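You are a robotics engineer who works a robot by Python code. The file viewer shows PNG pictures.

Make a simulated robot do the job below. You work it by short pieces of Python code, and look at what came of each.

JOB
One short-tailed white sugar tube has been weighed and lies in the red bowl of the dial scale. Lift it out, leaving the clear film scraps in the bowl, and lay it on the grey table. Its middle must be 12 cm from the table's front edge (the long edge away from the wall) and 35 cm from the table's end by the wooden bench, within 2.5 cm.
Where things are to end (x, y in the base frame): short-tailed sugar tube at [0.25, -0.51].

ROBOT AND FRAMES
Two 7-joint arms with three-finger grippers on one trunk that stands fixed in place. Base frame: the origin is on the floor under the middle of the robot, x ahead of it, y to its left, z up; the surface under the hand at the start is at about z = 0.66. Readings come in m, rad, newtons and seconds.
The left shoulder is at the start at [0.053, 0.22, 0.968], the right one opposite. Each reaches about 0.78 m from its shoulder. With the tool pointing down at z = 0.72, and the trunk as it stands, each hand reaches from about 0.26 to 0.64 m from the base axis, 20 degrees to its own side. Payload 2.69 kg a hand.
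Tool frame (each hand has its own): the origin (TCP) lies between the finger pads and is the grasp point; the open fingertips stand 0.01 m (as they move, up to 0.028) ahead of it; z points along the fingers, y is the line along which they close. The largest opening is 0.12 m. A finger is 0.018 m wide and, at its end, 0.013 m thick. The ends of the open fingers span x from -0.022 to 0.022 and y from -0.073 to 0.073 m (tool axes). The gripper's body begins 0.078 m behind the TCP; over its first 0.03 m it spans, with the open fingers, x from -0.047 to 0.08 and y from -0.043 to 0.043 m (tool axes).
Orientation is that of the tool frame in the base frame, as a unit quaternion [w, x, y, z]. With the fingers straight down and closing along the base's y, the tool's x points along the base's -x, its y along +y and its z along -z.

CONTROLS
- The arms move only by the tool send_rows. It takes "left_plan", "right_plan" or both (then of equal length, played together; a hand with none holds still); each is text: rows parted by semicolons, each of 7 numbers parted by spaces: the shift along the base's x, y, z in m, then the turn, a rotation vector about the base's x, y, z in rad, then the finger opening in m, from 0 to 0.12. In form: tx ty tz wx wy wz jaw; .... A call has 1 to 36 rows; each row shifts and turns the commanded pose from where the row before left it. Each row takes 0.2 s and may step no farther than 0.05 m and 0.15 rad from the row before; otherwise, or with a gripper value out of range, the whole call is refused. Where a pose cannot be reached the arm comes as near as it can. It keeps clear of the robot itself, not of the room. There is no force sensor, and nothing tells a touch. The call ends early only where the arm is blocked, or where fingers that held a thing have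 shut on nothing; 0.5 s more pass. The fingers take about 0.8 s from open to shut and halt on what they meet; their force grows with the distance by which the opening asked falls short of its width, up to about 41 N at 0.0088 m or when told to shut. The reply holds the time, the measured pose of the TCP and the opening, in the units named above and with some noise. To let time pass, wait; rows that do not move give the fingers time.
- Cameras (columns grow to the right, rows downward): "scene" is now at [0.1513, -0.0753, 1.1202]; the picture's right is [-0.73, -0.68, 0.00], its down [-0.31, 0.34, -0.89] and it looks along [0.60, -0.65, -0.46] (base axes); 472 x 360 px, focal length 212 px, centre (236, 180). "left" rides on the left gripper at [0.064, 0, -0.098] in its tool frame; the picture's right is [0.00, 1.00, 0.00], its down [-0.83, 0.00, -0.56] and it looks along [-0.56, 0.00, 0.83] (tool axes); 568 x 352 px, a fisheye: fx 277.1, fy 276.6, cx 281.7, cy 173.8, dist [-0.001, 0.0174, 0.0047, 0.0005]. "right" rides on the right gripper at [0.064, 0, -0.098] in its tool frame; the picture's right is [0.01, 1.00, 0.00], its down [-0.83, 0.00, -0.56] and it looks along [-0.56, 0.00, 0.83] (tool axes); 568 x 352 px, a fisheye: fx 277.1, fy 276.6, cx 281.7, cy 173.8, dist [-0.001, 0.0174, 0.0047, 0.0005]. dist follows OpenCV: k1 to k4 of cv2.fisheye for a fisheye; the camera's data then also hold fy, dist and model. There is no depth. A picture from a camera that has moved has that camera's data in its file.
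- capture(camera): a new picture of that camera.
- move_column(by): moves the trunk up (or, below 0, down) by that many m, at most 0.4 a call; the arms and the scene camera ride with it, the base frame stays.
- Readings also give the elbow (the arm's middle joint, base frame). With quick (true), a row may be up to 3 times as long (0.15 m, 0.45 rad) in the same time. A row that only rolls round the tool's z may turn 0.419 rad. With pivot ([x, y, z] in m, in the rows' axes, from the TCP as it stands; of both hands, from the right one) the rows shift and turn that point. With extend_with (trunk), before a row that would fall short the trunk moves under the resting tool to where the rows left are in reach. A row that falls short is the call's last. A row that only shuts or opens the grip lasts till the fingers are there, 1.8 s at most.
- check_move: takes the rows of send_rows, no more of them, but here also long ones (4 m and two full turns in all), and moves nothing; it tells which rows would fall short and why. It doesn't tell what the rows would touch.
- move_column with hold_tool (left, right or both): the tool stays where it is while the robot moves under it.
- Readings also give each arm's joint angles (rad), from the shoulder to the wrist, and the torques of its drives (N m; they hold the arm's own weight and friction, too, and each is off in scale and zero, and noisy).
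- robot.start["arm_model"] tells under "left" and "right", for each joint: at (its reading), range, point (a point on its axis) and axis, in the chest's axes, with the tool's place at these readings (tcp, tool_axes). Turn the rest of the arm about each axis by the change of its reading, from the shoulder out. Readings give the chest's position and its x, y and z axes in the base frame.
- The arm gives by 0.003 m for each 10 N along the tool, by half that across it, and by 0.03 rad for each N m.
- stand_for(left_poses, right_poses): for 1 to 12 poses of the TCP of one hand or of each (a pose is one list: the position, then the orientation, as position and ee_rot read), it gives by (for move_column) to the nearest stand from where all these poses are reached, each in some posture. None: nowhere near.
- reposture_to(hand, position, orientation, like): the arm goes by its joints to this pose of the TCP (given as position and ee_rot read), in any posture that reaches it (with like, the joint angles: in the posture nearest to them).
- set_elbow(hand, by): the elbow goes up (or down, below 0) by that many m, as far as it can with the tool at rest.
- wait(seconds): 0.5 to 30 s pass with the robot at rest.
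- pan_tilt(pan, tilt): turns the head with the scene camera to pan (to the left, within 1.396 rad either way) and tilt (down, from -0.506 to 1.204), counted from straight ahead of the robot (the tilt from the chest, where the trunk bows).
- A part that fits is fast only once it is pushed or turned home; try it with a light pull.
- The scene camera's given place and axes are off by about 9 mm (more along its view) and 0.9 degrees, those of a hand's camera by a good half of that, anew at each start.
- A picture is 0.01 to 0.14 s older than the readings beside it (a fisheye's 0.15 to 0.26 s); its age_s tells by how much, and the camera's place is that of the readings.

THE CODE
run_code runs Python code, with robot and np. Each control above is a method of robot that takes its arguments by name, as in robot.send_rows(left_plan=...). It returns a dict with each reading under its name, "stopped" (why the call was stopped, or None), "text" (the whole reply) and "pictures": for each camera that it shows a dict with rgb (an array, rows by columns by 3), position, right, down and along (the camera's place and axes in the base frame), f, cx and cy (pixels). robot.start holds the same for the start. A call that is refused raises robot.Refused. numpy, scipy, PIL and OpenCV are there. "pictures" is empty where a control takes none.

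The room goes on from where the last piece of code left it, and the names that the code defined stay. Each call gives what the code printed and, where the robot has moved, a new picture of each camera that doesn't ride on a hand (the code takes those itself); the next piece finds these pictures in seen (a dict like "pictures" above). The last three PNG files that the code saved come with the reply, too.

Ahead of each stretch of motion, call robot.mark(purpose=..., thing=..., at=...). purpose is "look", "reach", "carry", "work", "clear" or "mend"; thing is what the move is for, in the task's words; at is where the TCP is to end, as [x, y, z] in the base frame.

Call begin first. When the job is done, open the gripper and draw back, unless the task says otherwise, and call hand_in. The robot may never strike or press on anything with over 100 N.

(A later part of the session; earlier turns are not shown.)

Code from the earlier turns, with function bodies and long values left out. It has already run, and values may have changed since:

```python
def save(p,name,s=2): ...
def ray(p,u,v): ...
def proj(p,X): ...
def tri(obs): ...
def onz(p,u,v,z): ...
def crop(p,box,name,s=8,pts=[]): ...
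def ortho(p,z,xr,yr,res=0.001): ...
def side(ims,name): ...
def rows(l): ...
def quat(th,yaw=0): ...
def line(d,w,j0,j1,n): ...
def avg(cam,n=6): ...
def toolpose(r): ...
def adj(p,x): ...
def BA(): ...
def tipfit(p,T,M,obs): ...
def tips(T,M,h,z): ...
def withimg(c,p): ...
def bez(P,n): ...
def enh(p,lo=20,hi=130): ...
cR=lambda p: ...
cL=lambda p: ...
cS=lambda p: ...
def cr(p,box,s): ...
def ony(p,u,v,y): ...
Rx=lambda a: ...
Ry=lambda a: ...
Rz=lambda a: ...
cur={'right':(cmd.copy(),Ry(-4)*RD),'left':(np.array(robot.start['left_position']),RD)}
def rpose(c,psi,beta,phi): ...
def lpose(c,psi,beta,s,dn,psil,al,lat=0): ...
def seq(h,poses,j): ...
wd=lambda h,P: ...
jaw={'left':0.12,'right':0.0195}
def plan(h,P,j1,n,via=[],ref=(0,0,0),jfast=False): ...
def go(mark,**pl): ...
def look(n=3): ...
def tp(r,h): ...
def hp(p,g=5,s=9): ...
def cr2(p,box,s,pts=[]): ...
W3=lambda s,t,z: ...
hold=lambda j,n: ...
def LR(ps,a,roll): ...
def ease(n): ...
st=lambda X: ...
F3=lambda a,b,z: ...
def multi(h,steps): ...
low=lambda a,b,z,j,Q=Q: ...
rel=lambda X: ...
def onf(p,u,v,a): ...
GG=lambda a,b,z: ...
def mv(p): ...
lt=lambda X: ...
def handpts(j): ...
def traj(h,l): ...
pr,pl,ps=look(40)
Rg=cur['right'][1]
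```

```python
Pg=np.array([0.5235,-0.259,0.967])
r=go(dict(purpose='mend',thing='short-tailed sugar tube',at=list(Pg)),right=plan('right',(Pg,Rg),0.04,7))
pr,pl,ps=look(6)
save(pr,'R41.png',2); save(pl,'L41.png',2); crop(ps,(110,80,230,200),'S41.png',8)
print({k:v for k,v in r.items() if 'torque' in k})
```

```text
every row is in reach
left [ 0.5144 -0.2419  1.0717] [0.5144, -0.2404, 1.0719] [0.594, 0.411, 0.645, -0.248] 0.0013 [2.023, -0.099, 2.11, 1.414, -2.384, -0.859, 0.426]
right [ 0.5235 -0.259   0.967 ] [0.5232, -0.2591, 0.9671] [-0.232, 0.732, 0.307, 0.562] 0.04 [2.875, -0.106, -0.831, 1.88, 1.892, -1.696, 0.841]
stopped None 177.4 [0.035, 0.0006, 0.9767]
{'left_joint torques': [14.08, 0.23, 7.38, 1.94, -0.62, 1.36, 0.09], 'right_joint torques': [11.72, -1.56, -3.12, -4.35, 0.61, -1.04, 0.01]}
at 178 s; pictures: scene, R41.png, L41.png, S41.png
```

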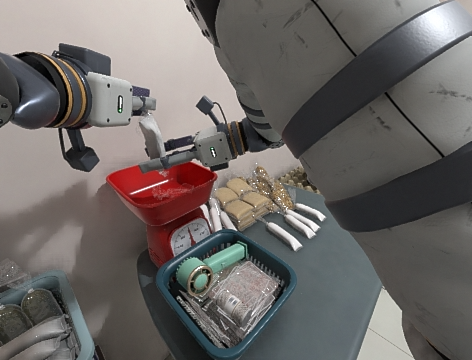

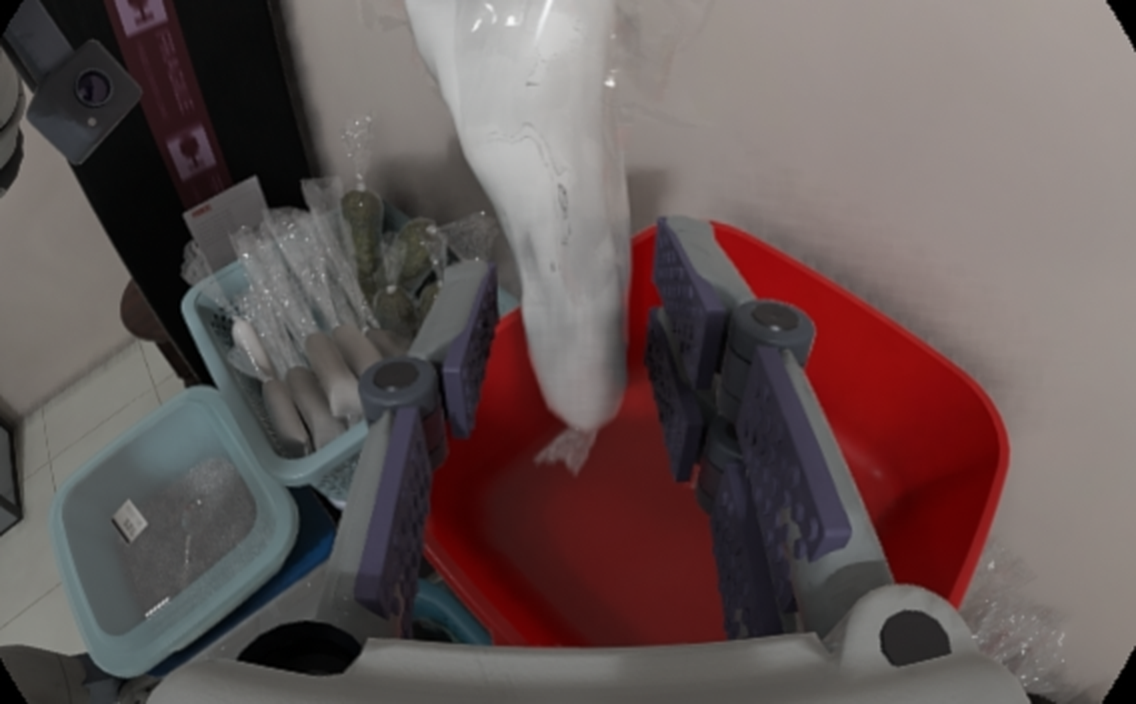

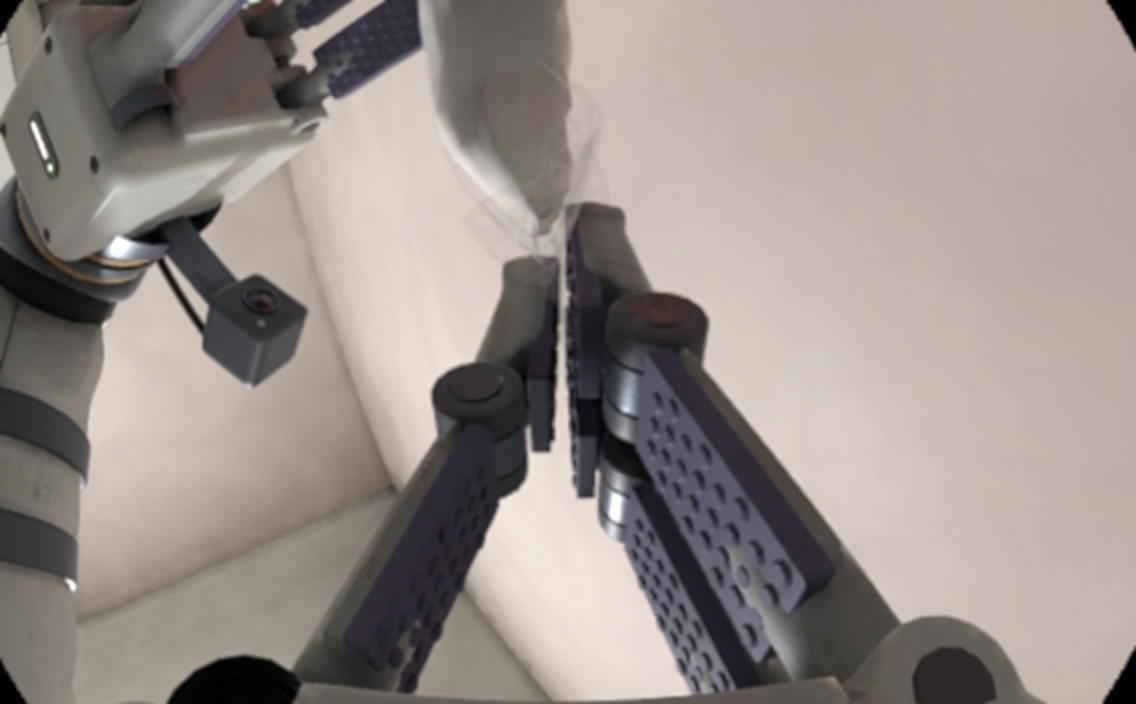

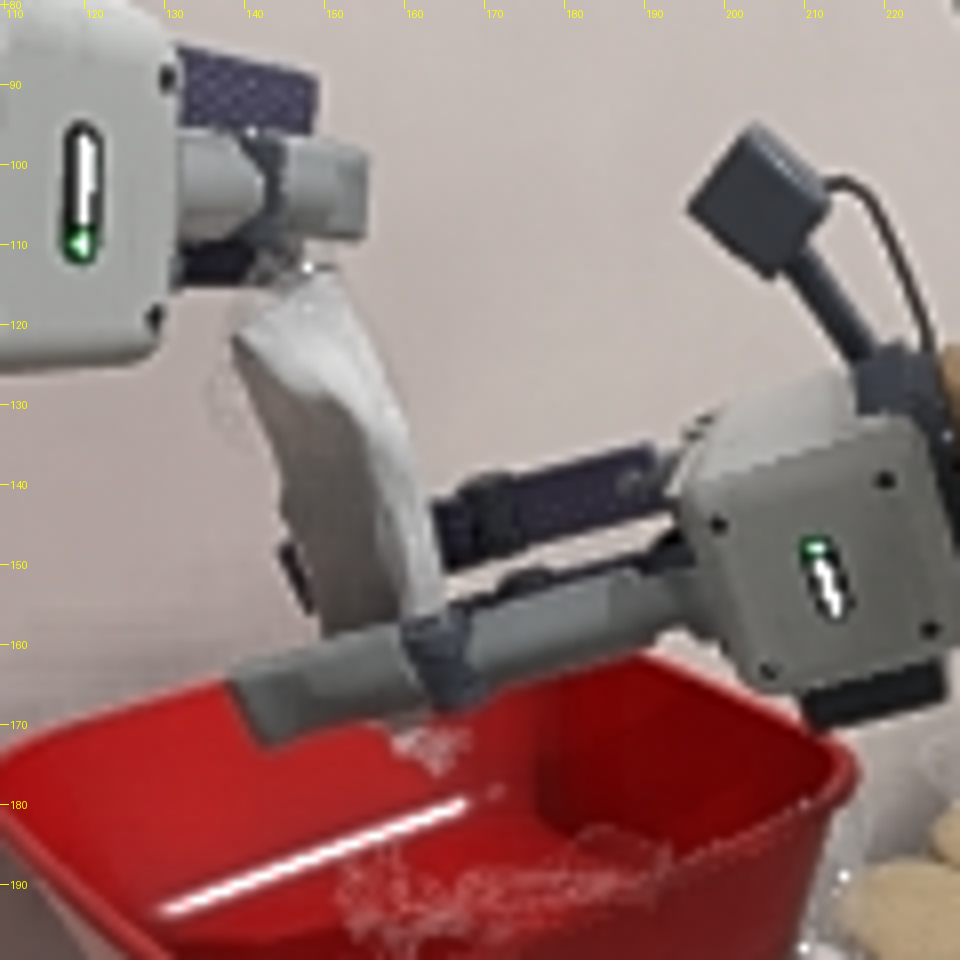

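```python
pr,pl,ps=look(12)
crop(pr,(190,0,370,250),'a.png',5)
crop(hp(pr,9,5),(190,0,370,250),'c.png',5)
crop(hp(pl,9,5),(190,0,340,150),'d.png',7)
pr41,pl41,ps41=pr,pl,ps
```

```text
at 181 s; pictures: a.png, c.png, d.png
```

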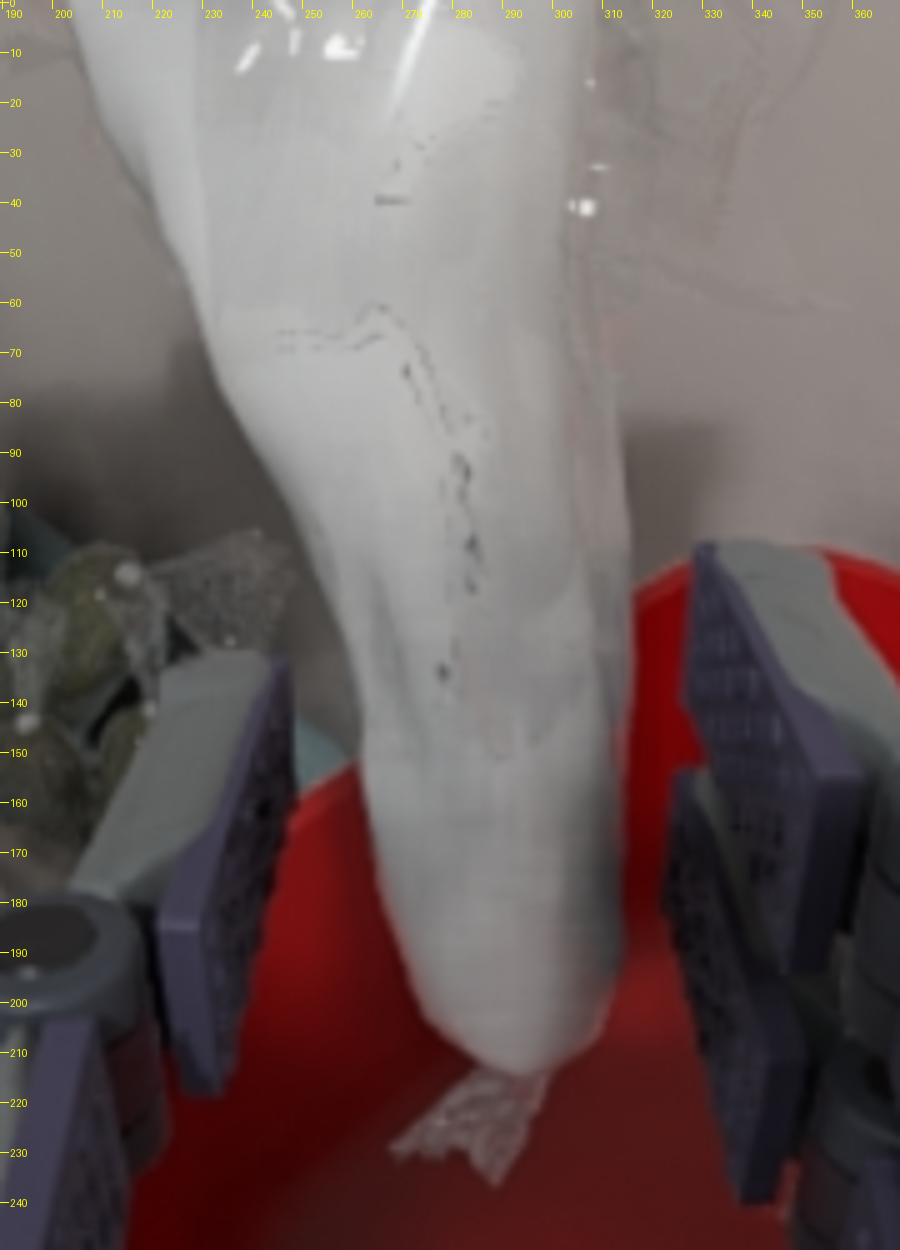

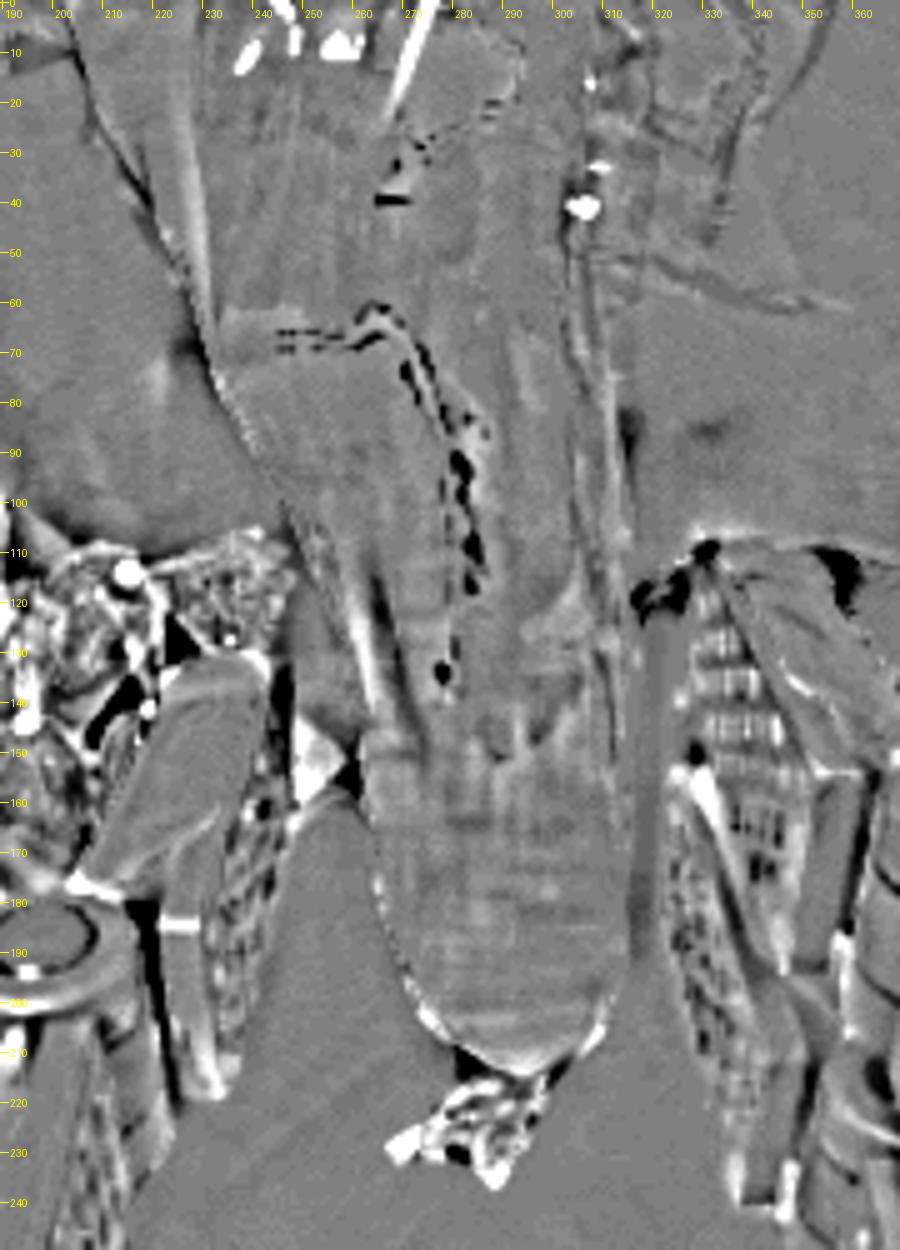

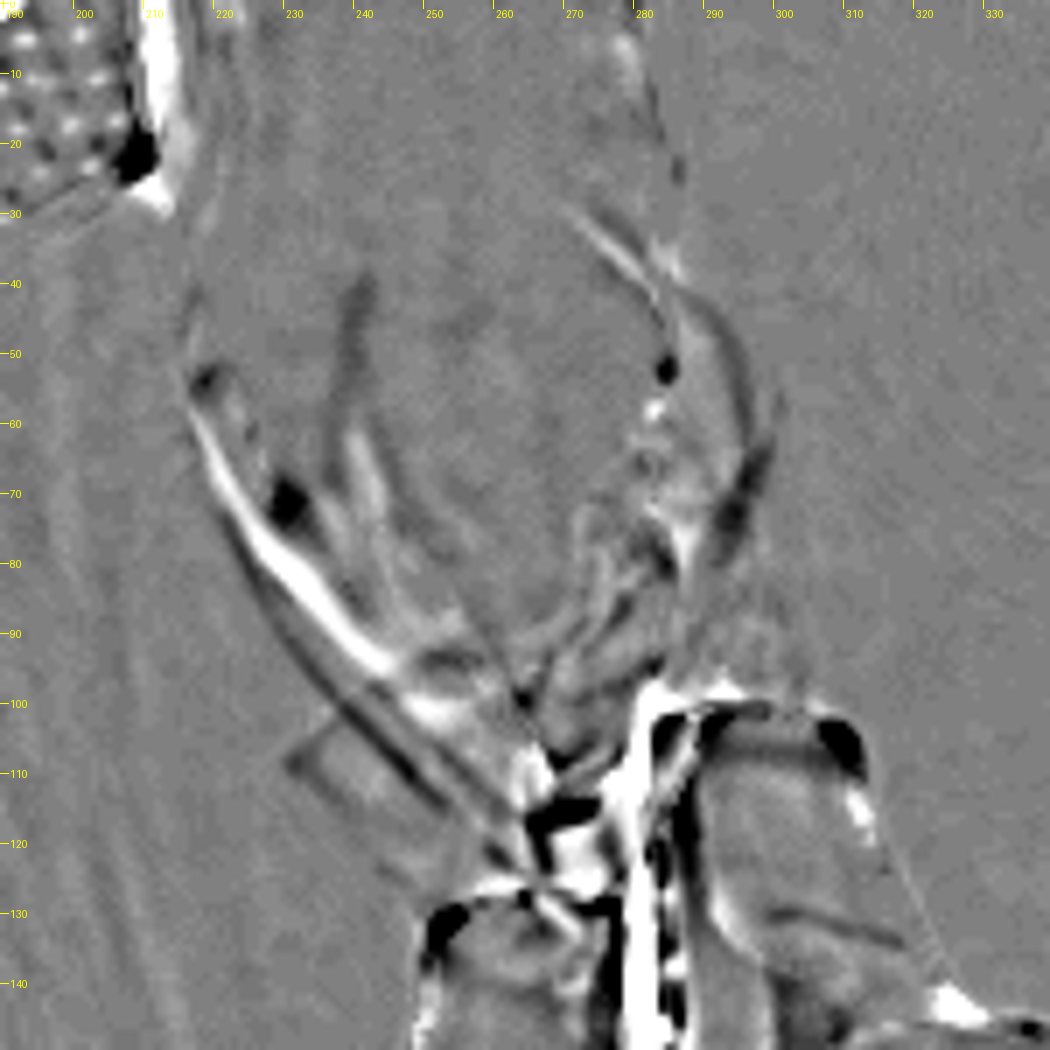

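```python
r=go(dict(purpose='mend',thing='short-tailed sugar tube',at=list(Pg)),right=hold(0.0,1))
pr,pl,ps=look(6)
save(pr,'R42.png',2); save(pl,'L42.png',2); crop(ps,(110,80,230,200),'S42.png',8)
print({k:v for k,v in r.items() if 'torque' in k})
```

```text
every row is in reach
left [ 0.5144 -0.2419  1.0717] [0.5144, -0.2403, 1.0717] [0.594, 0.411, 0.645, -0.248] 0.0013 [2.023, -0.099, 2.11, 1.414, -2.384, -0.859, 0.426]
right [ 0.5235 -0.259   0.967 ] [0.523, -0.2594, 0.9672] [-0.232, 0.732, 0.307, 0.562] 0.0008 [2.875, -0.106, -0.831, 1.881, 1.892, -1.696, 0.841]
stopped None 184.0 [0.035, 0.0006, 0.9767]
{'left_joint torques': [14.46, 0.49, 7.58, 1.75, -0.7, 1.42, 0.06], 'right_joint torques': [11.35, -1.16, -3.09, -4.55, 0.54, -1.02, 0.09]}
at 185 s; pictures: scene, R42.png, L42.png, S42.png
```

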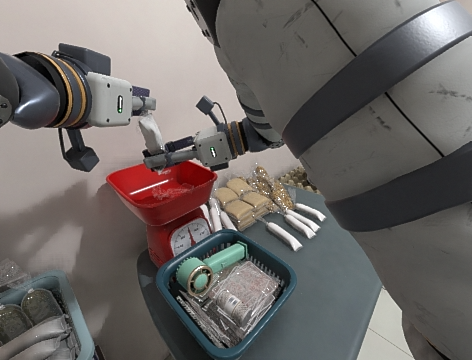

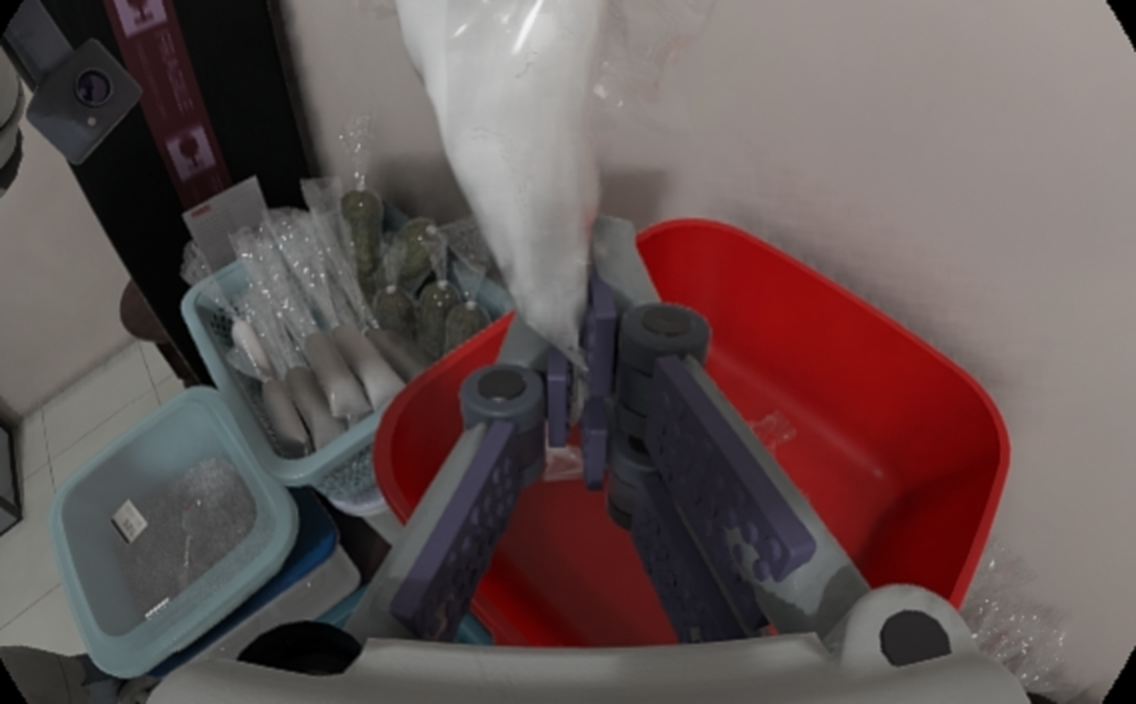

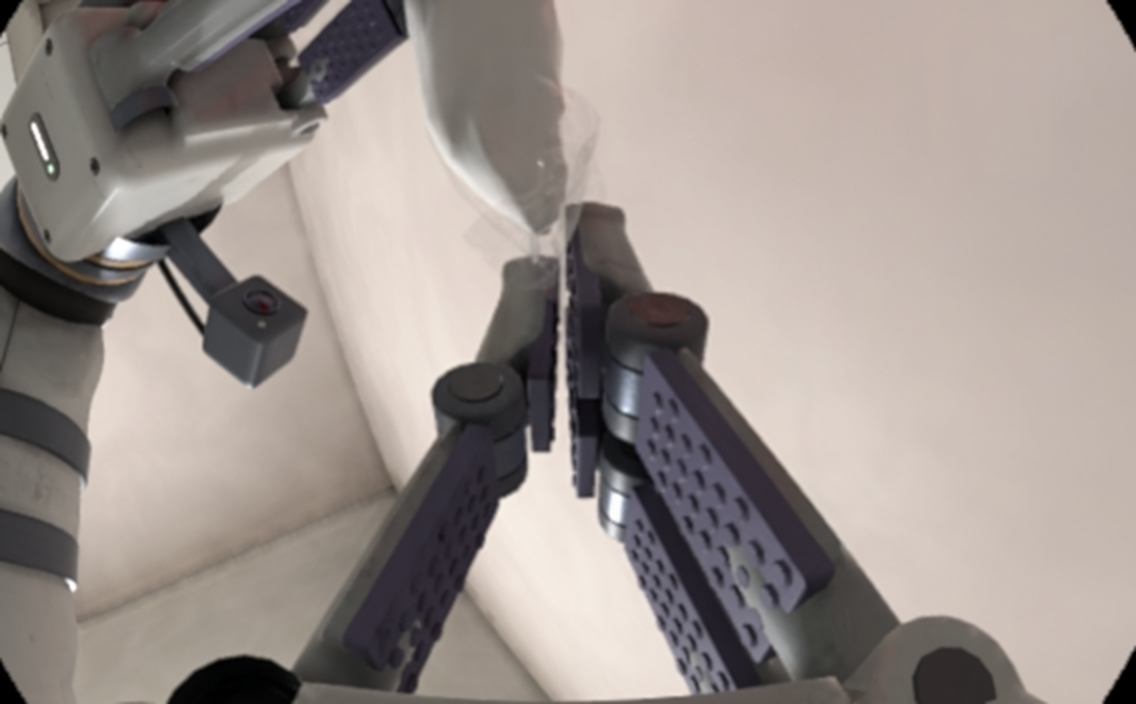

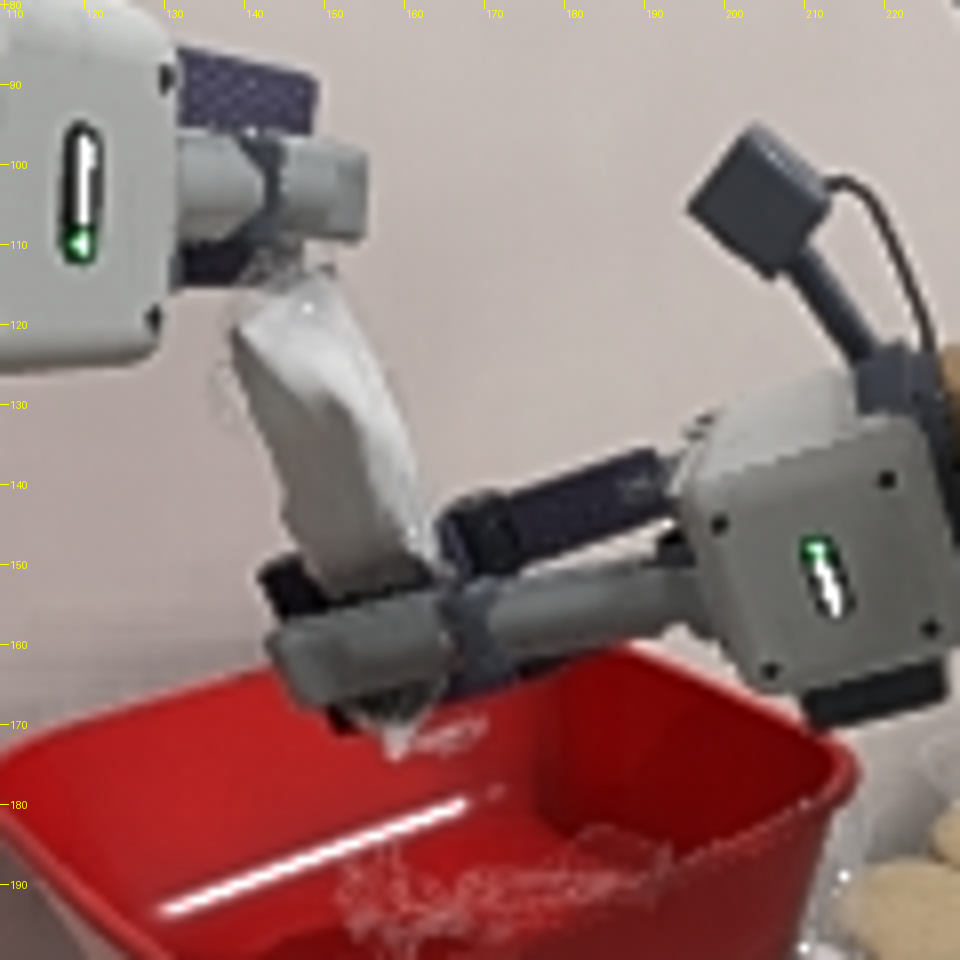

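```python
pr,pl,ps=look(12)
crop(pr,(220,100,410,270),'a.png',6)
crop(enh(pr,20,150),(220,100,410,270),'c.png',6)
crop(ps,(130,130,185,185),'b.png',16)
```

```text
at 188 s; pictures: a.png, c.png, b.png
```

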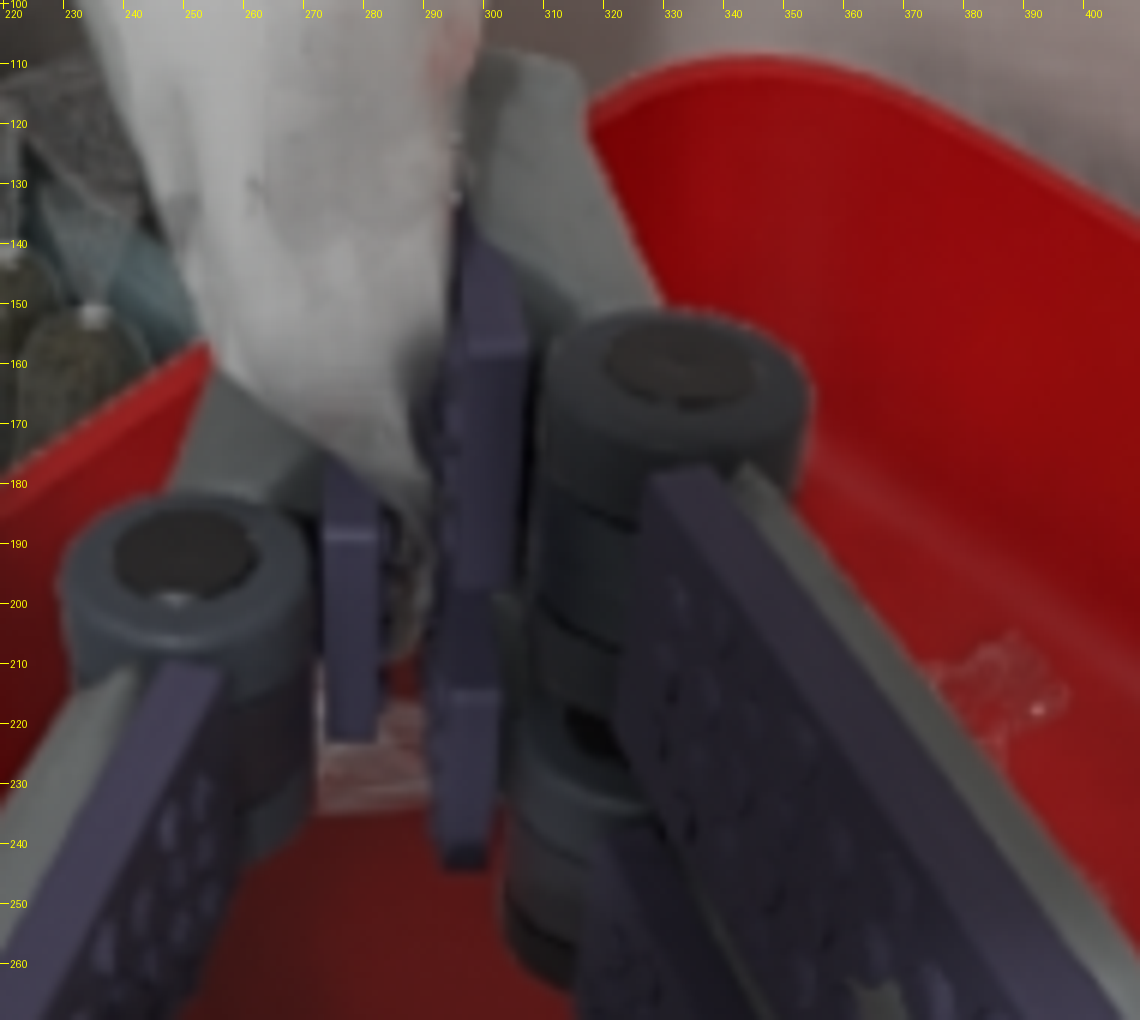

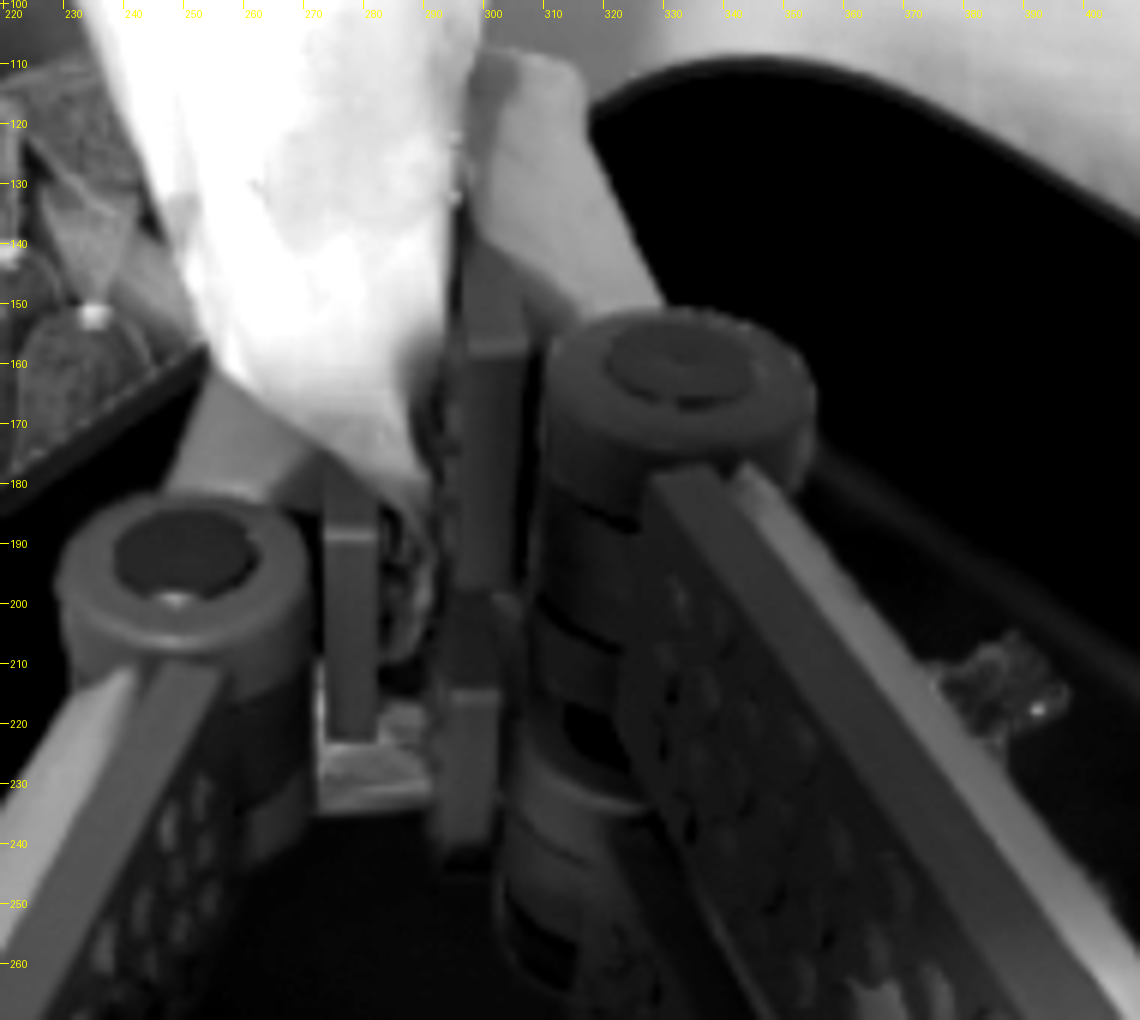

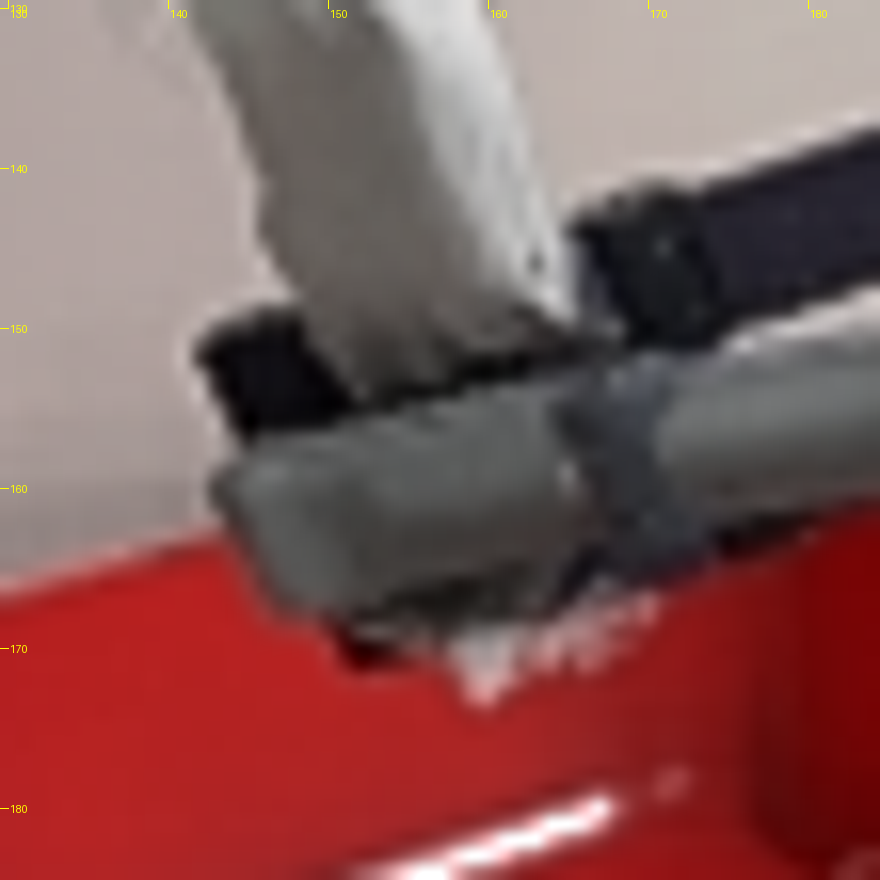

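```python
Pl=cur['left'][0]+np.array([-0.001,0.001,0.02])
r=go(dict(purpose='mend',thing='clear film scraps',at=list(Pl)),left=plan('left',(Pl,cur['left'][1]),0,3))
print({k:v for k,v in r.items() if 'torque' in k})
pr,pl,ps=look(2)
save(pr,'R43.png',2); save(pl,'L43.png',2); crop(ps,(110,70,230,190),'S43.png',8)
r2=robot.capture(camera='scene'); print({k:v for k,v in r2.items() if 'torque' in k})
```

```text
every row is in reach
left [ 0.5134 -0.2409  1.0917] [0.5139, -0.2395, 1.0926] [0.593, 0.411, 0.647, -0.247] 0.0013 [2.077, -0.106, 2.124, 1.382, -2.332, -0.874, 0.41]
right [ 0.5235 -0.259   0.967 ] [0.5228, -0.2601, 0.9694] [-0.232, 0.732, 0.307, 0.563] 0.0008 [2.876, -0.106, -0.833, 1.88, 1.892, -1.698, 0.843]
stopped None 190.8 [0.035, 0.0006, 0.9767]
{'left_joint torques': [17.04, 0.69, 9.45, 1.99, -1.2, 2.46, 0.07], 'right_joint torques': [9.39, -0.65, -2.78, -3.48, 0.0, -0.29, 0.07]}
{}
at 192 s; pictures: scene, R43.png, L43.png, S43.png
```

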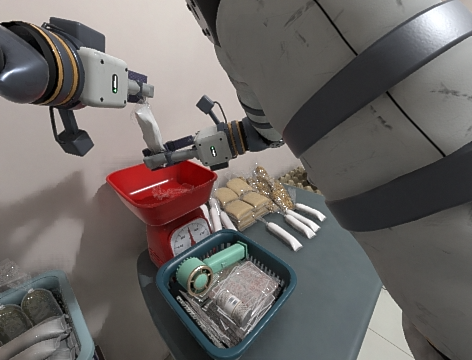

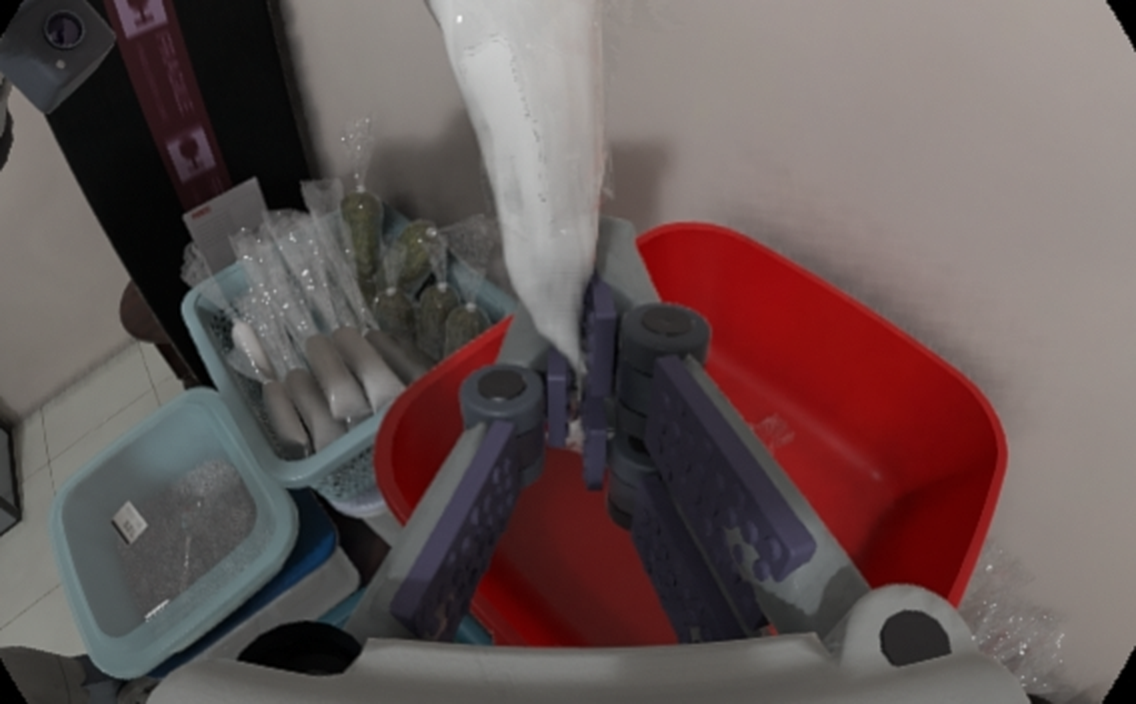

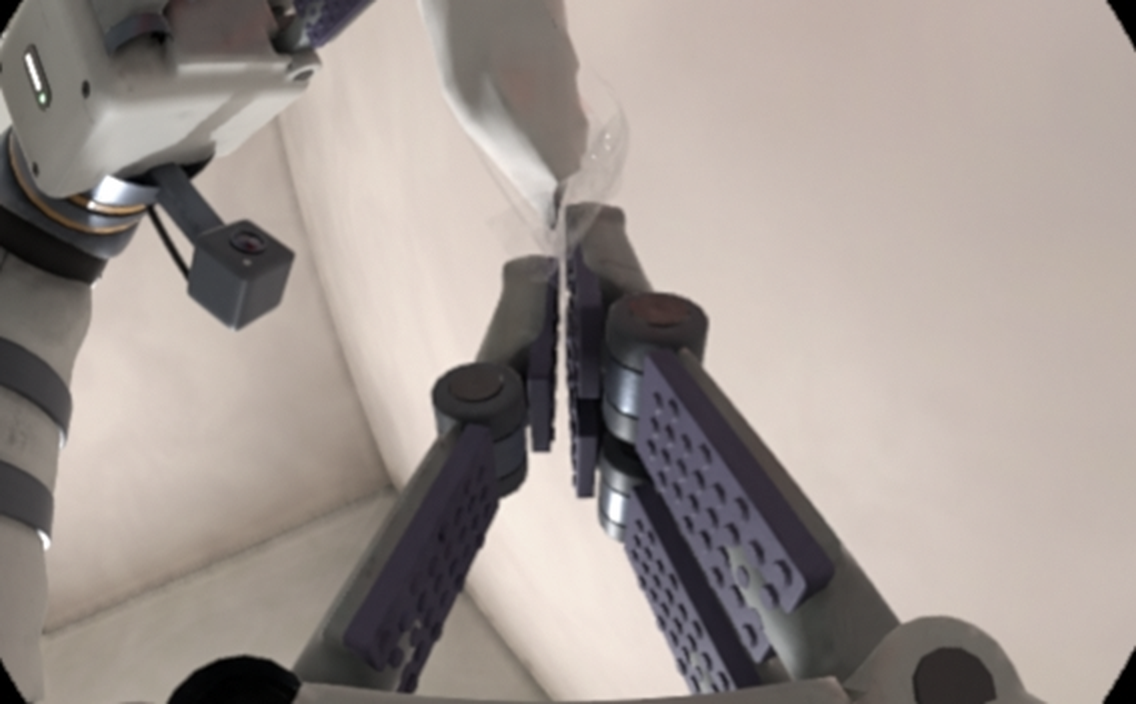

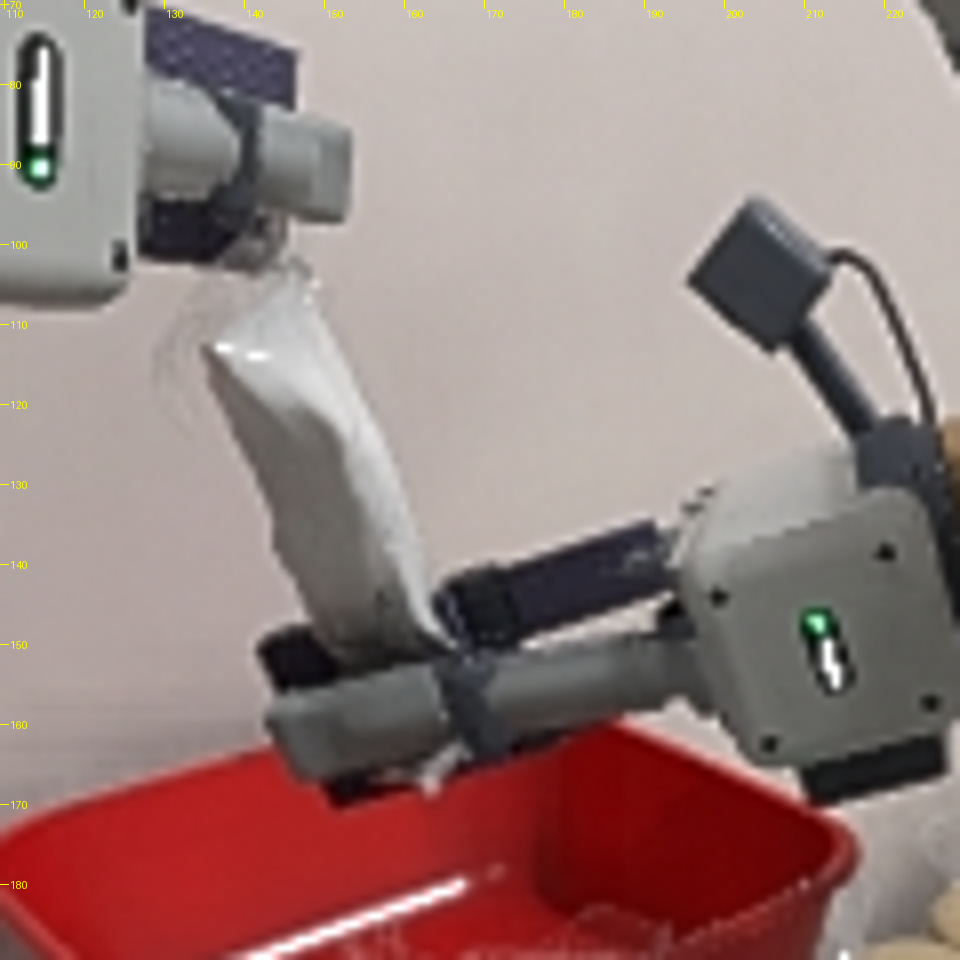

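```python
pr,pl,ps=look(12)
crop(enh(pl,90,220),(200,0,330,150),'a.png',7)
crop(hp(pr,9,5),(190,0,340,200),'c.png',5)
crop(enh(ps,90,220),(120,85,175,155),'b.png',15)
pr43,pl43,ps43=pr,pl,ps
```

```text
at 195 s; pictures: a.png, c.png, b.png
```

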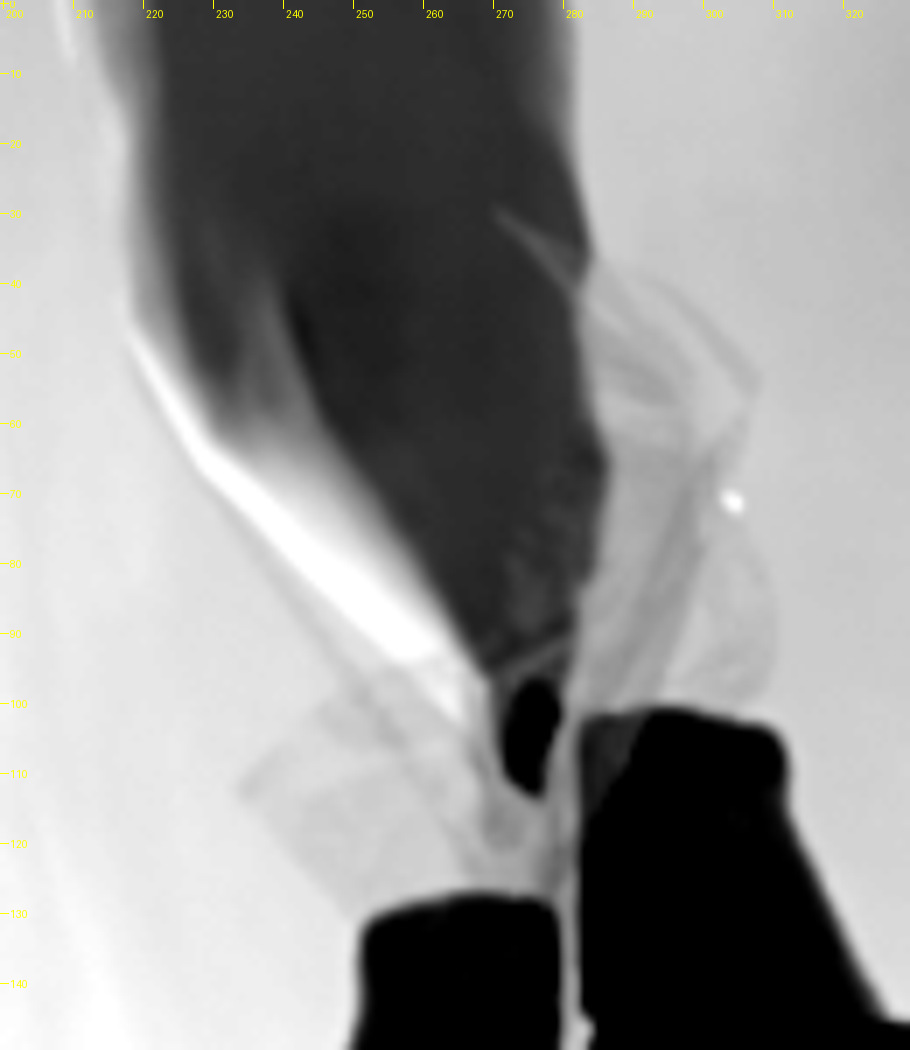

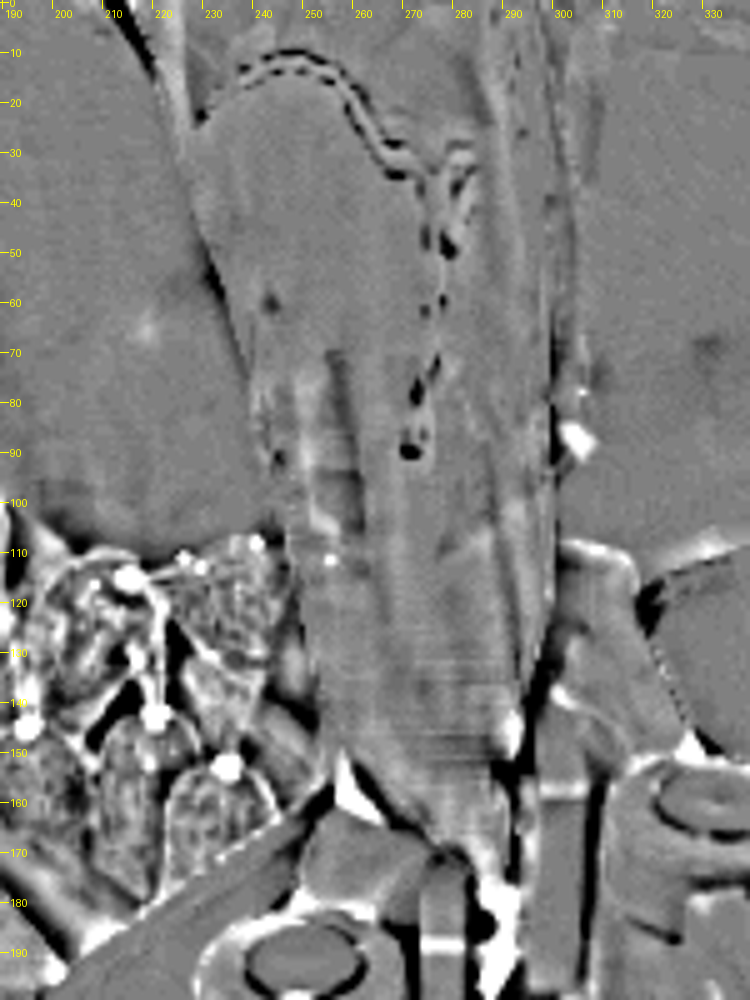

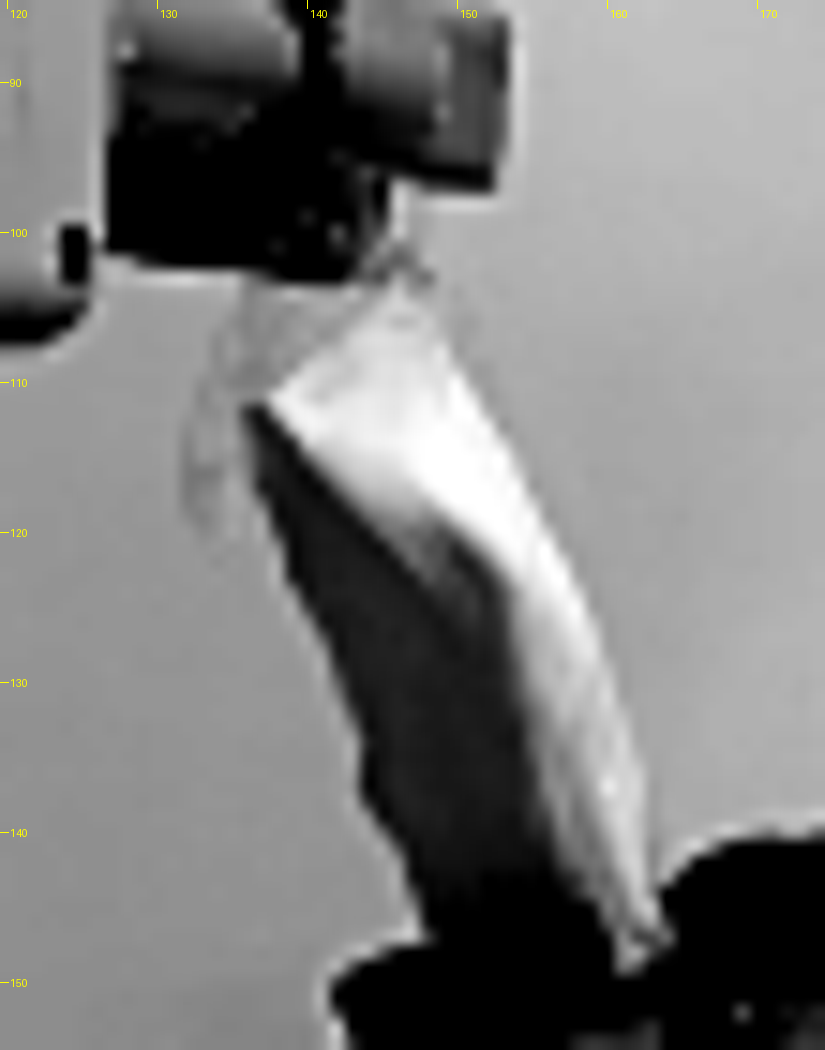

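```python
for i in range(3):
    r=robot.wait(seconds=0.5); print(r['time'],{k:v for k,v in r.items() if 'torque' in k},r['left_position'],r['right_position'])
pr,pl,ps=look(8)
crop(pl,(190,0,340,160),'a.png',7)
crop(ps,(120,85,190,180),'b.png',11)
crop(pr,(190,0,340,250),'c.png',5)
```

```text
197.8 {'left_joint torques': [15.65, 0.33, 8.19, 2.24, -0.85, 1.97, 0.08], 'right_joint torques': [10.35, -1.21, -2.69, -4.04, 0.28, -0.65, 0.06]} [0.5128, -0.2396, 1.092] [0.5226, -0.2586, 0.9691]
198.3 {'left_joint torques': [15.89, 0.29, 8.4, 1.69, -0.8, 1.92, 0.12], 'right_joint torques': [10.31, -1.3, -2.7, -4.23, 0.26, -0.73, 0.06]} [0.5128, -0.2396, 1.092] [0.5225, -0.2586, 0.9687]
198.8 {'left_joint torques': [15.61, 0.51, 8.48, 1.73, -0.83, 1.92, 0.13], 'right_joint torques': [10.42, -1.17, -2.64, -4.35, 0.25, -0.73, 0.05]} [0.5128, -0.2396, 1.092] [0.5225, -0.2586, 0.9687]
at 199 s; pictures: scene, a.png, b.png, c.png
```

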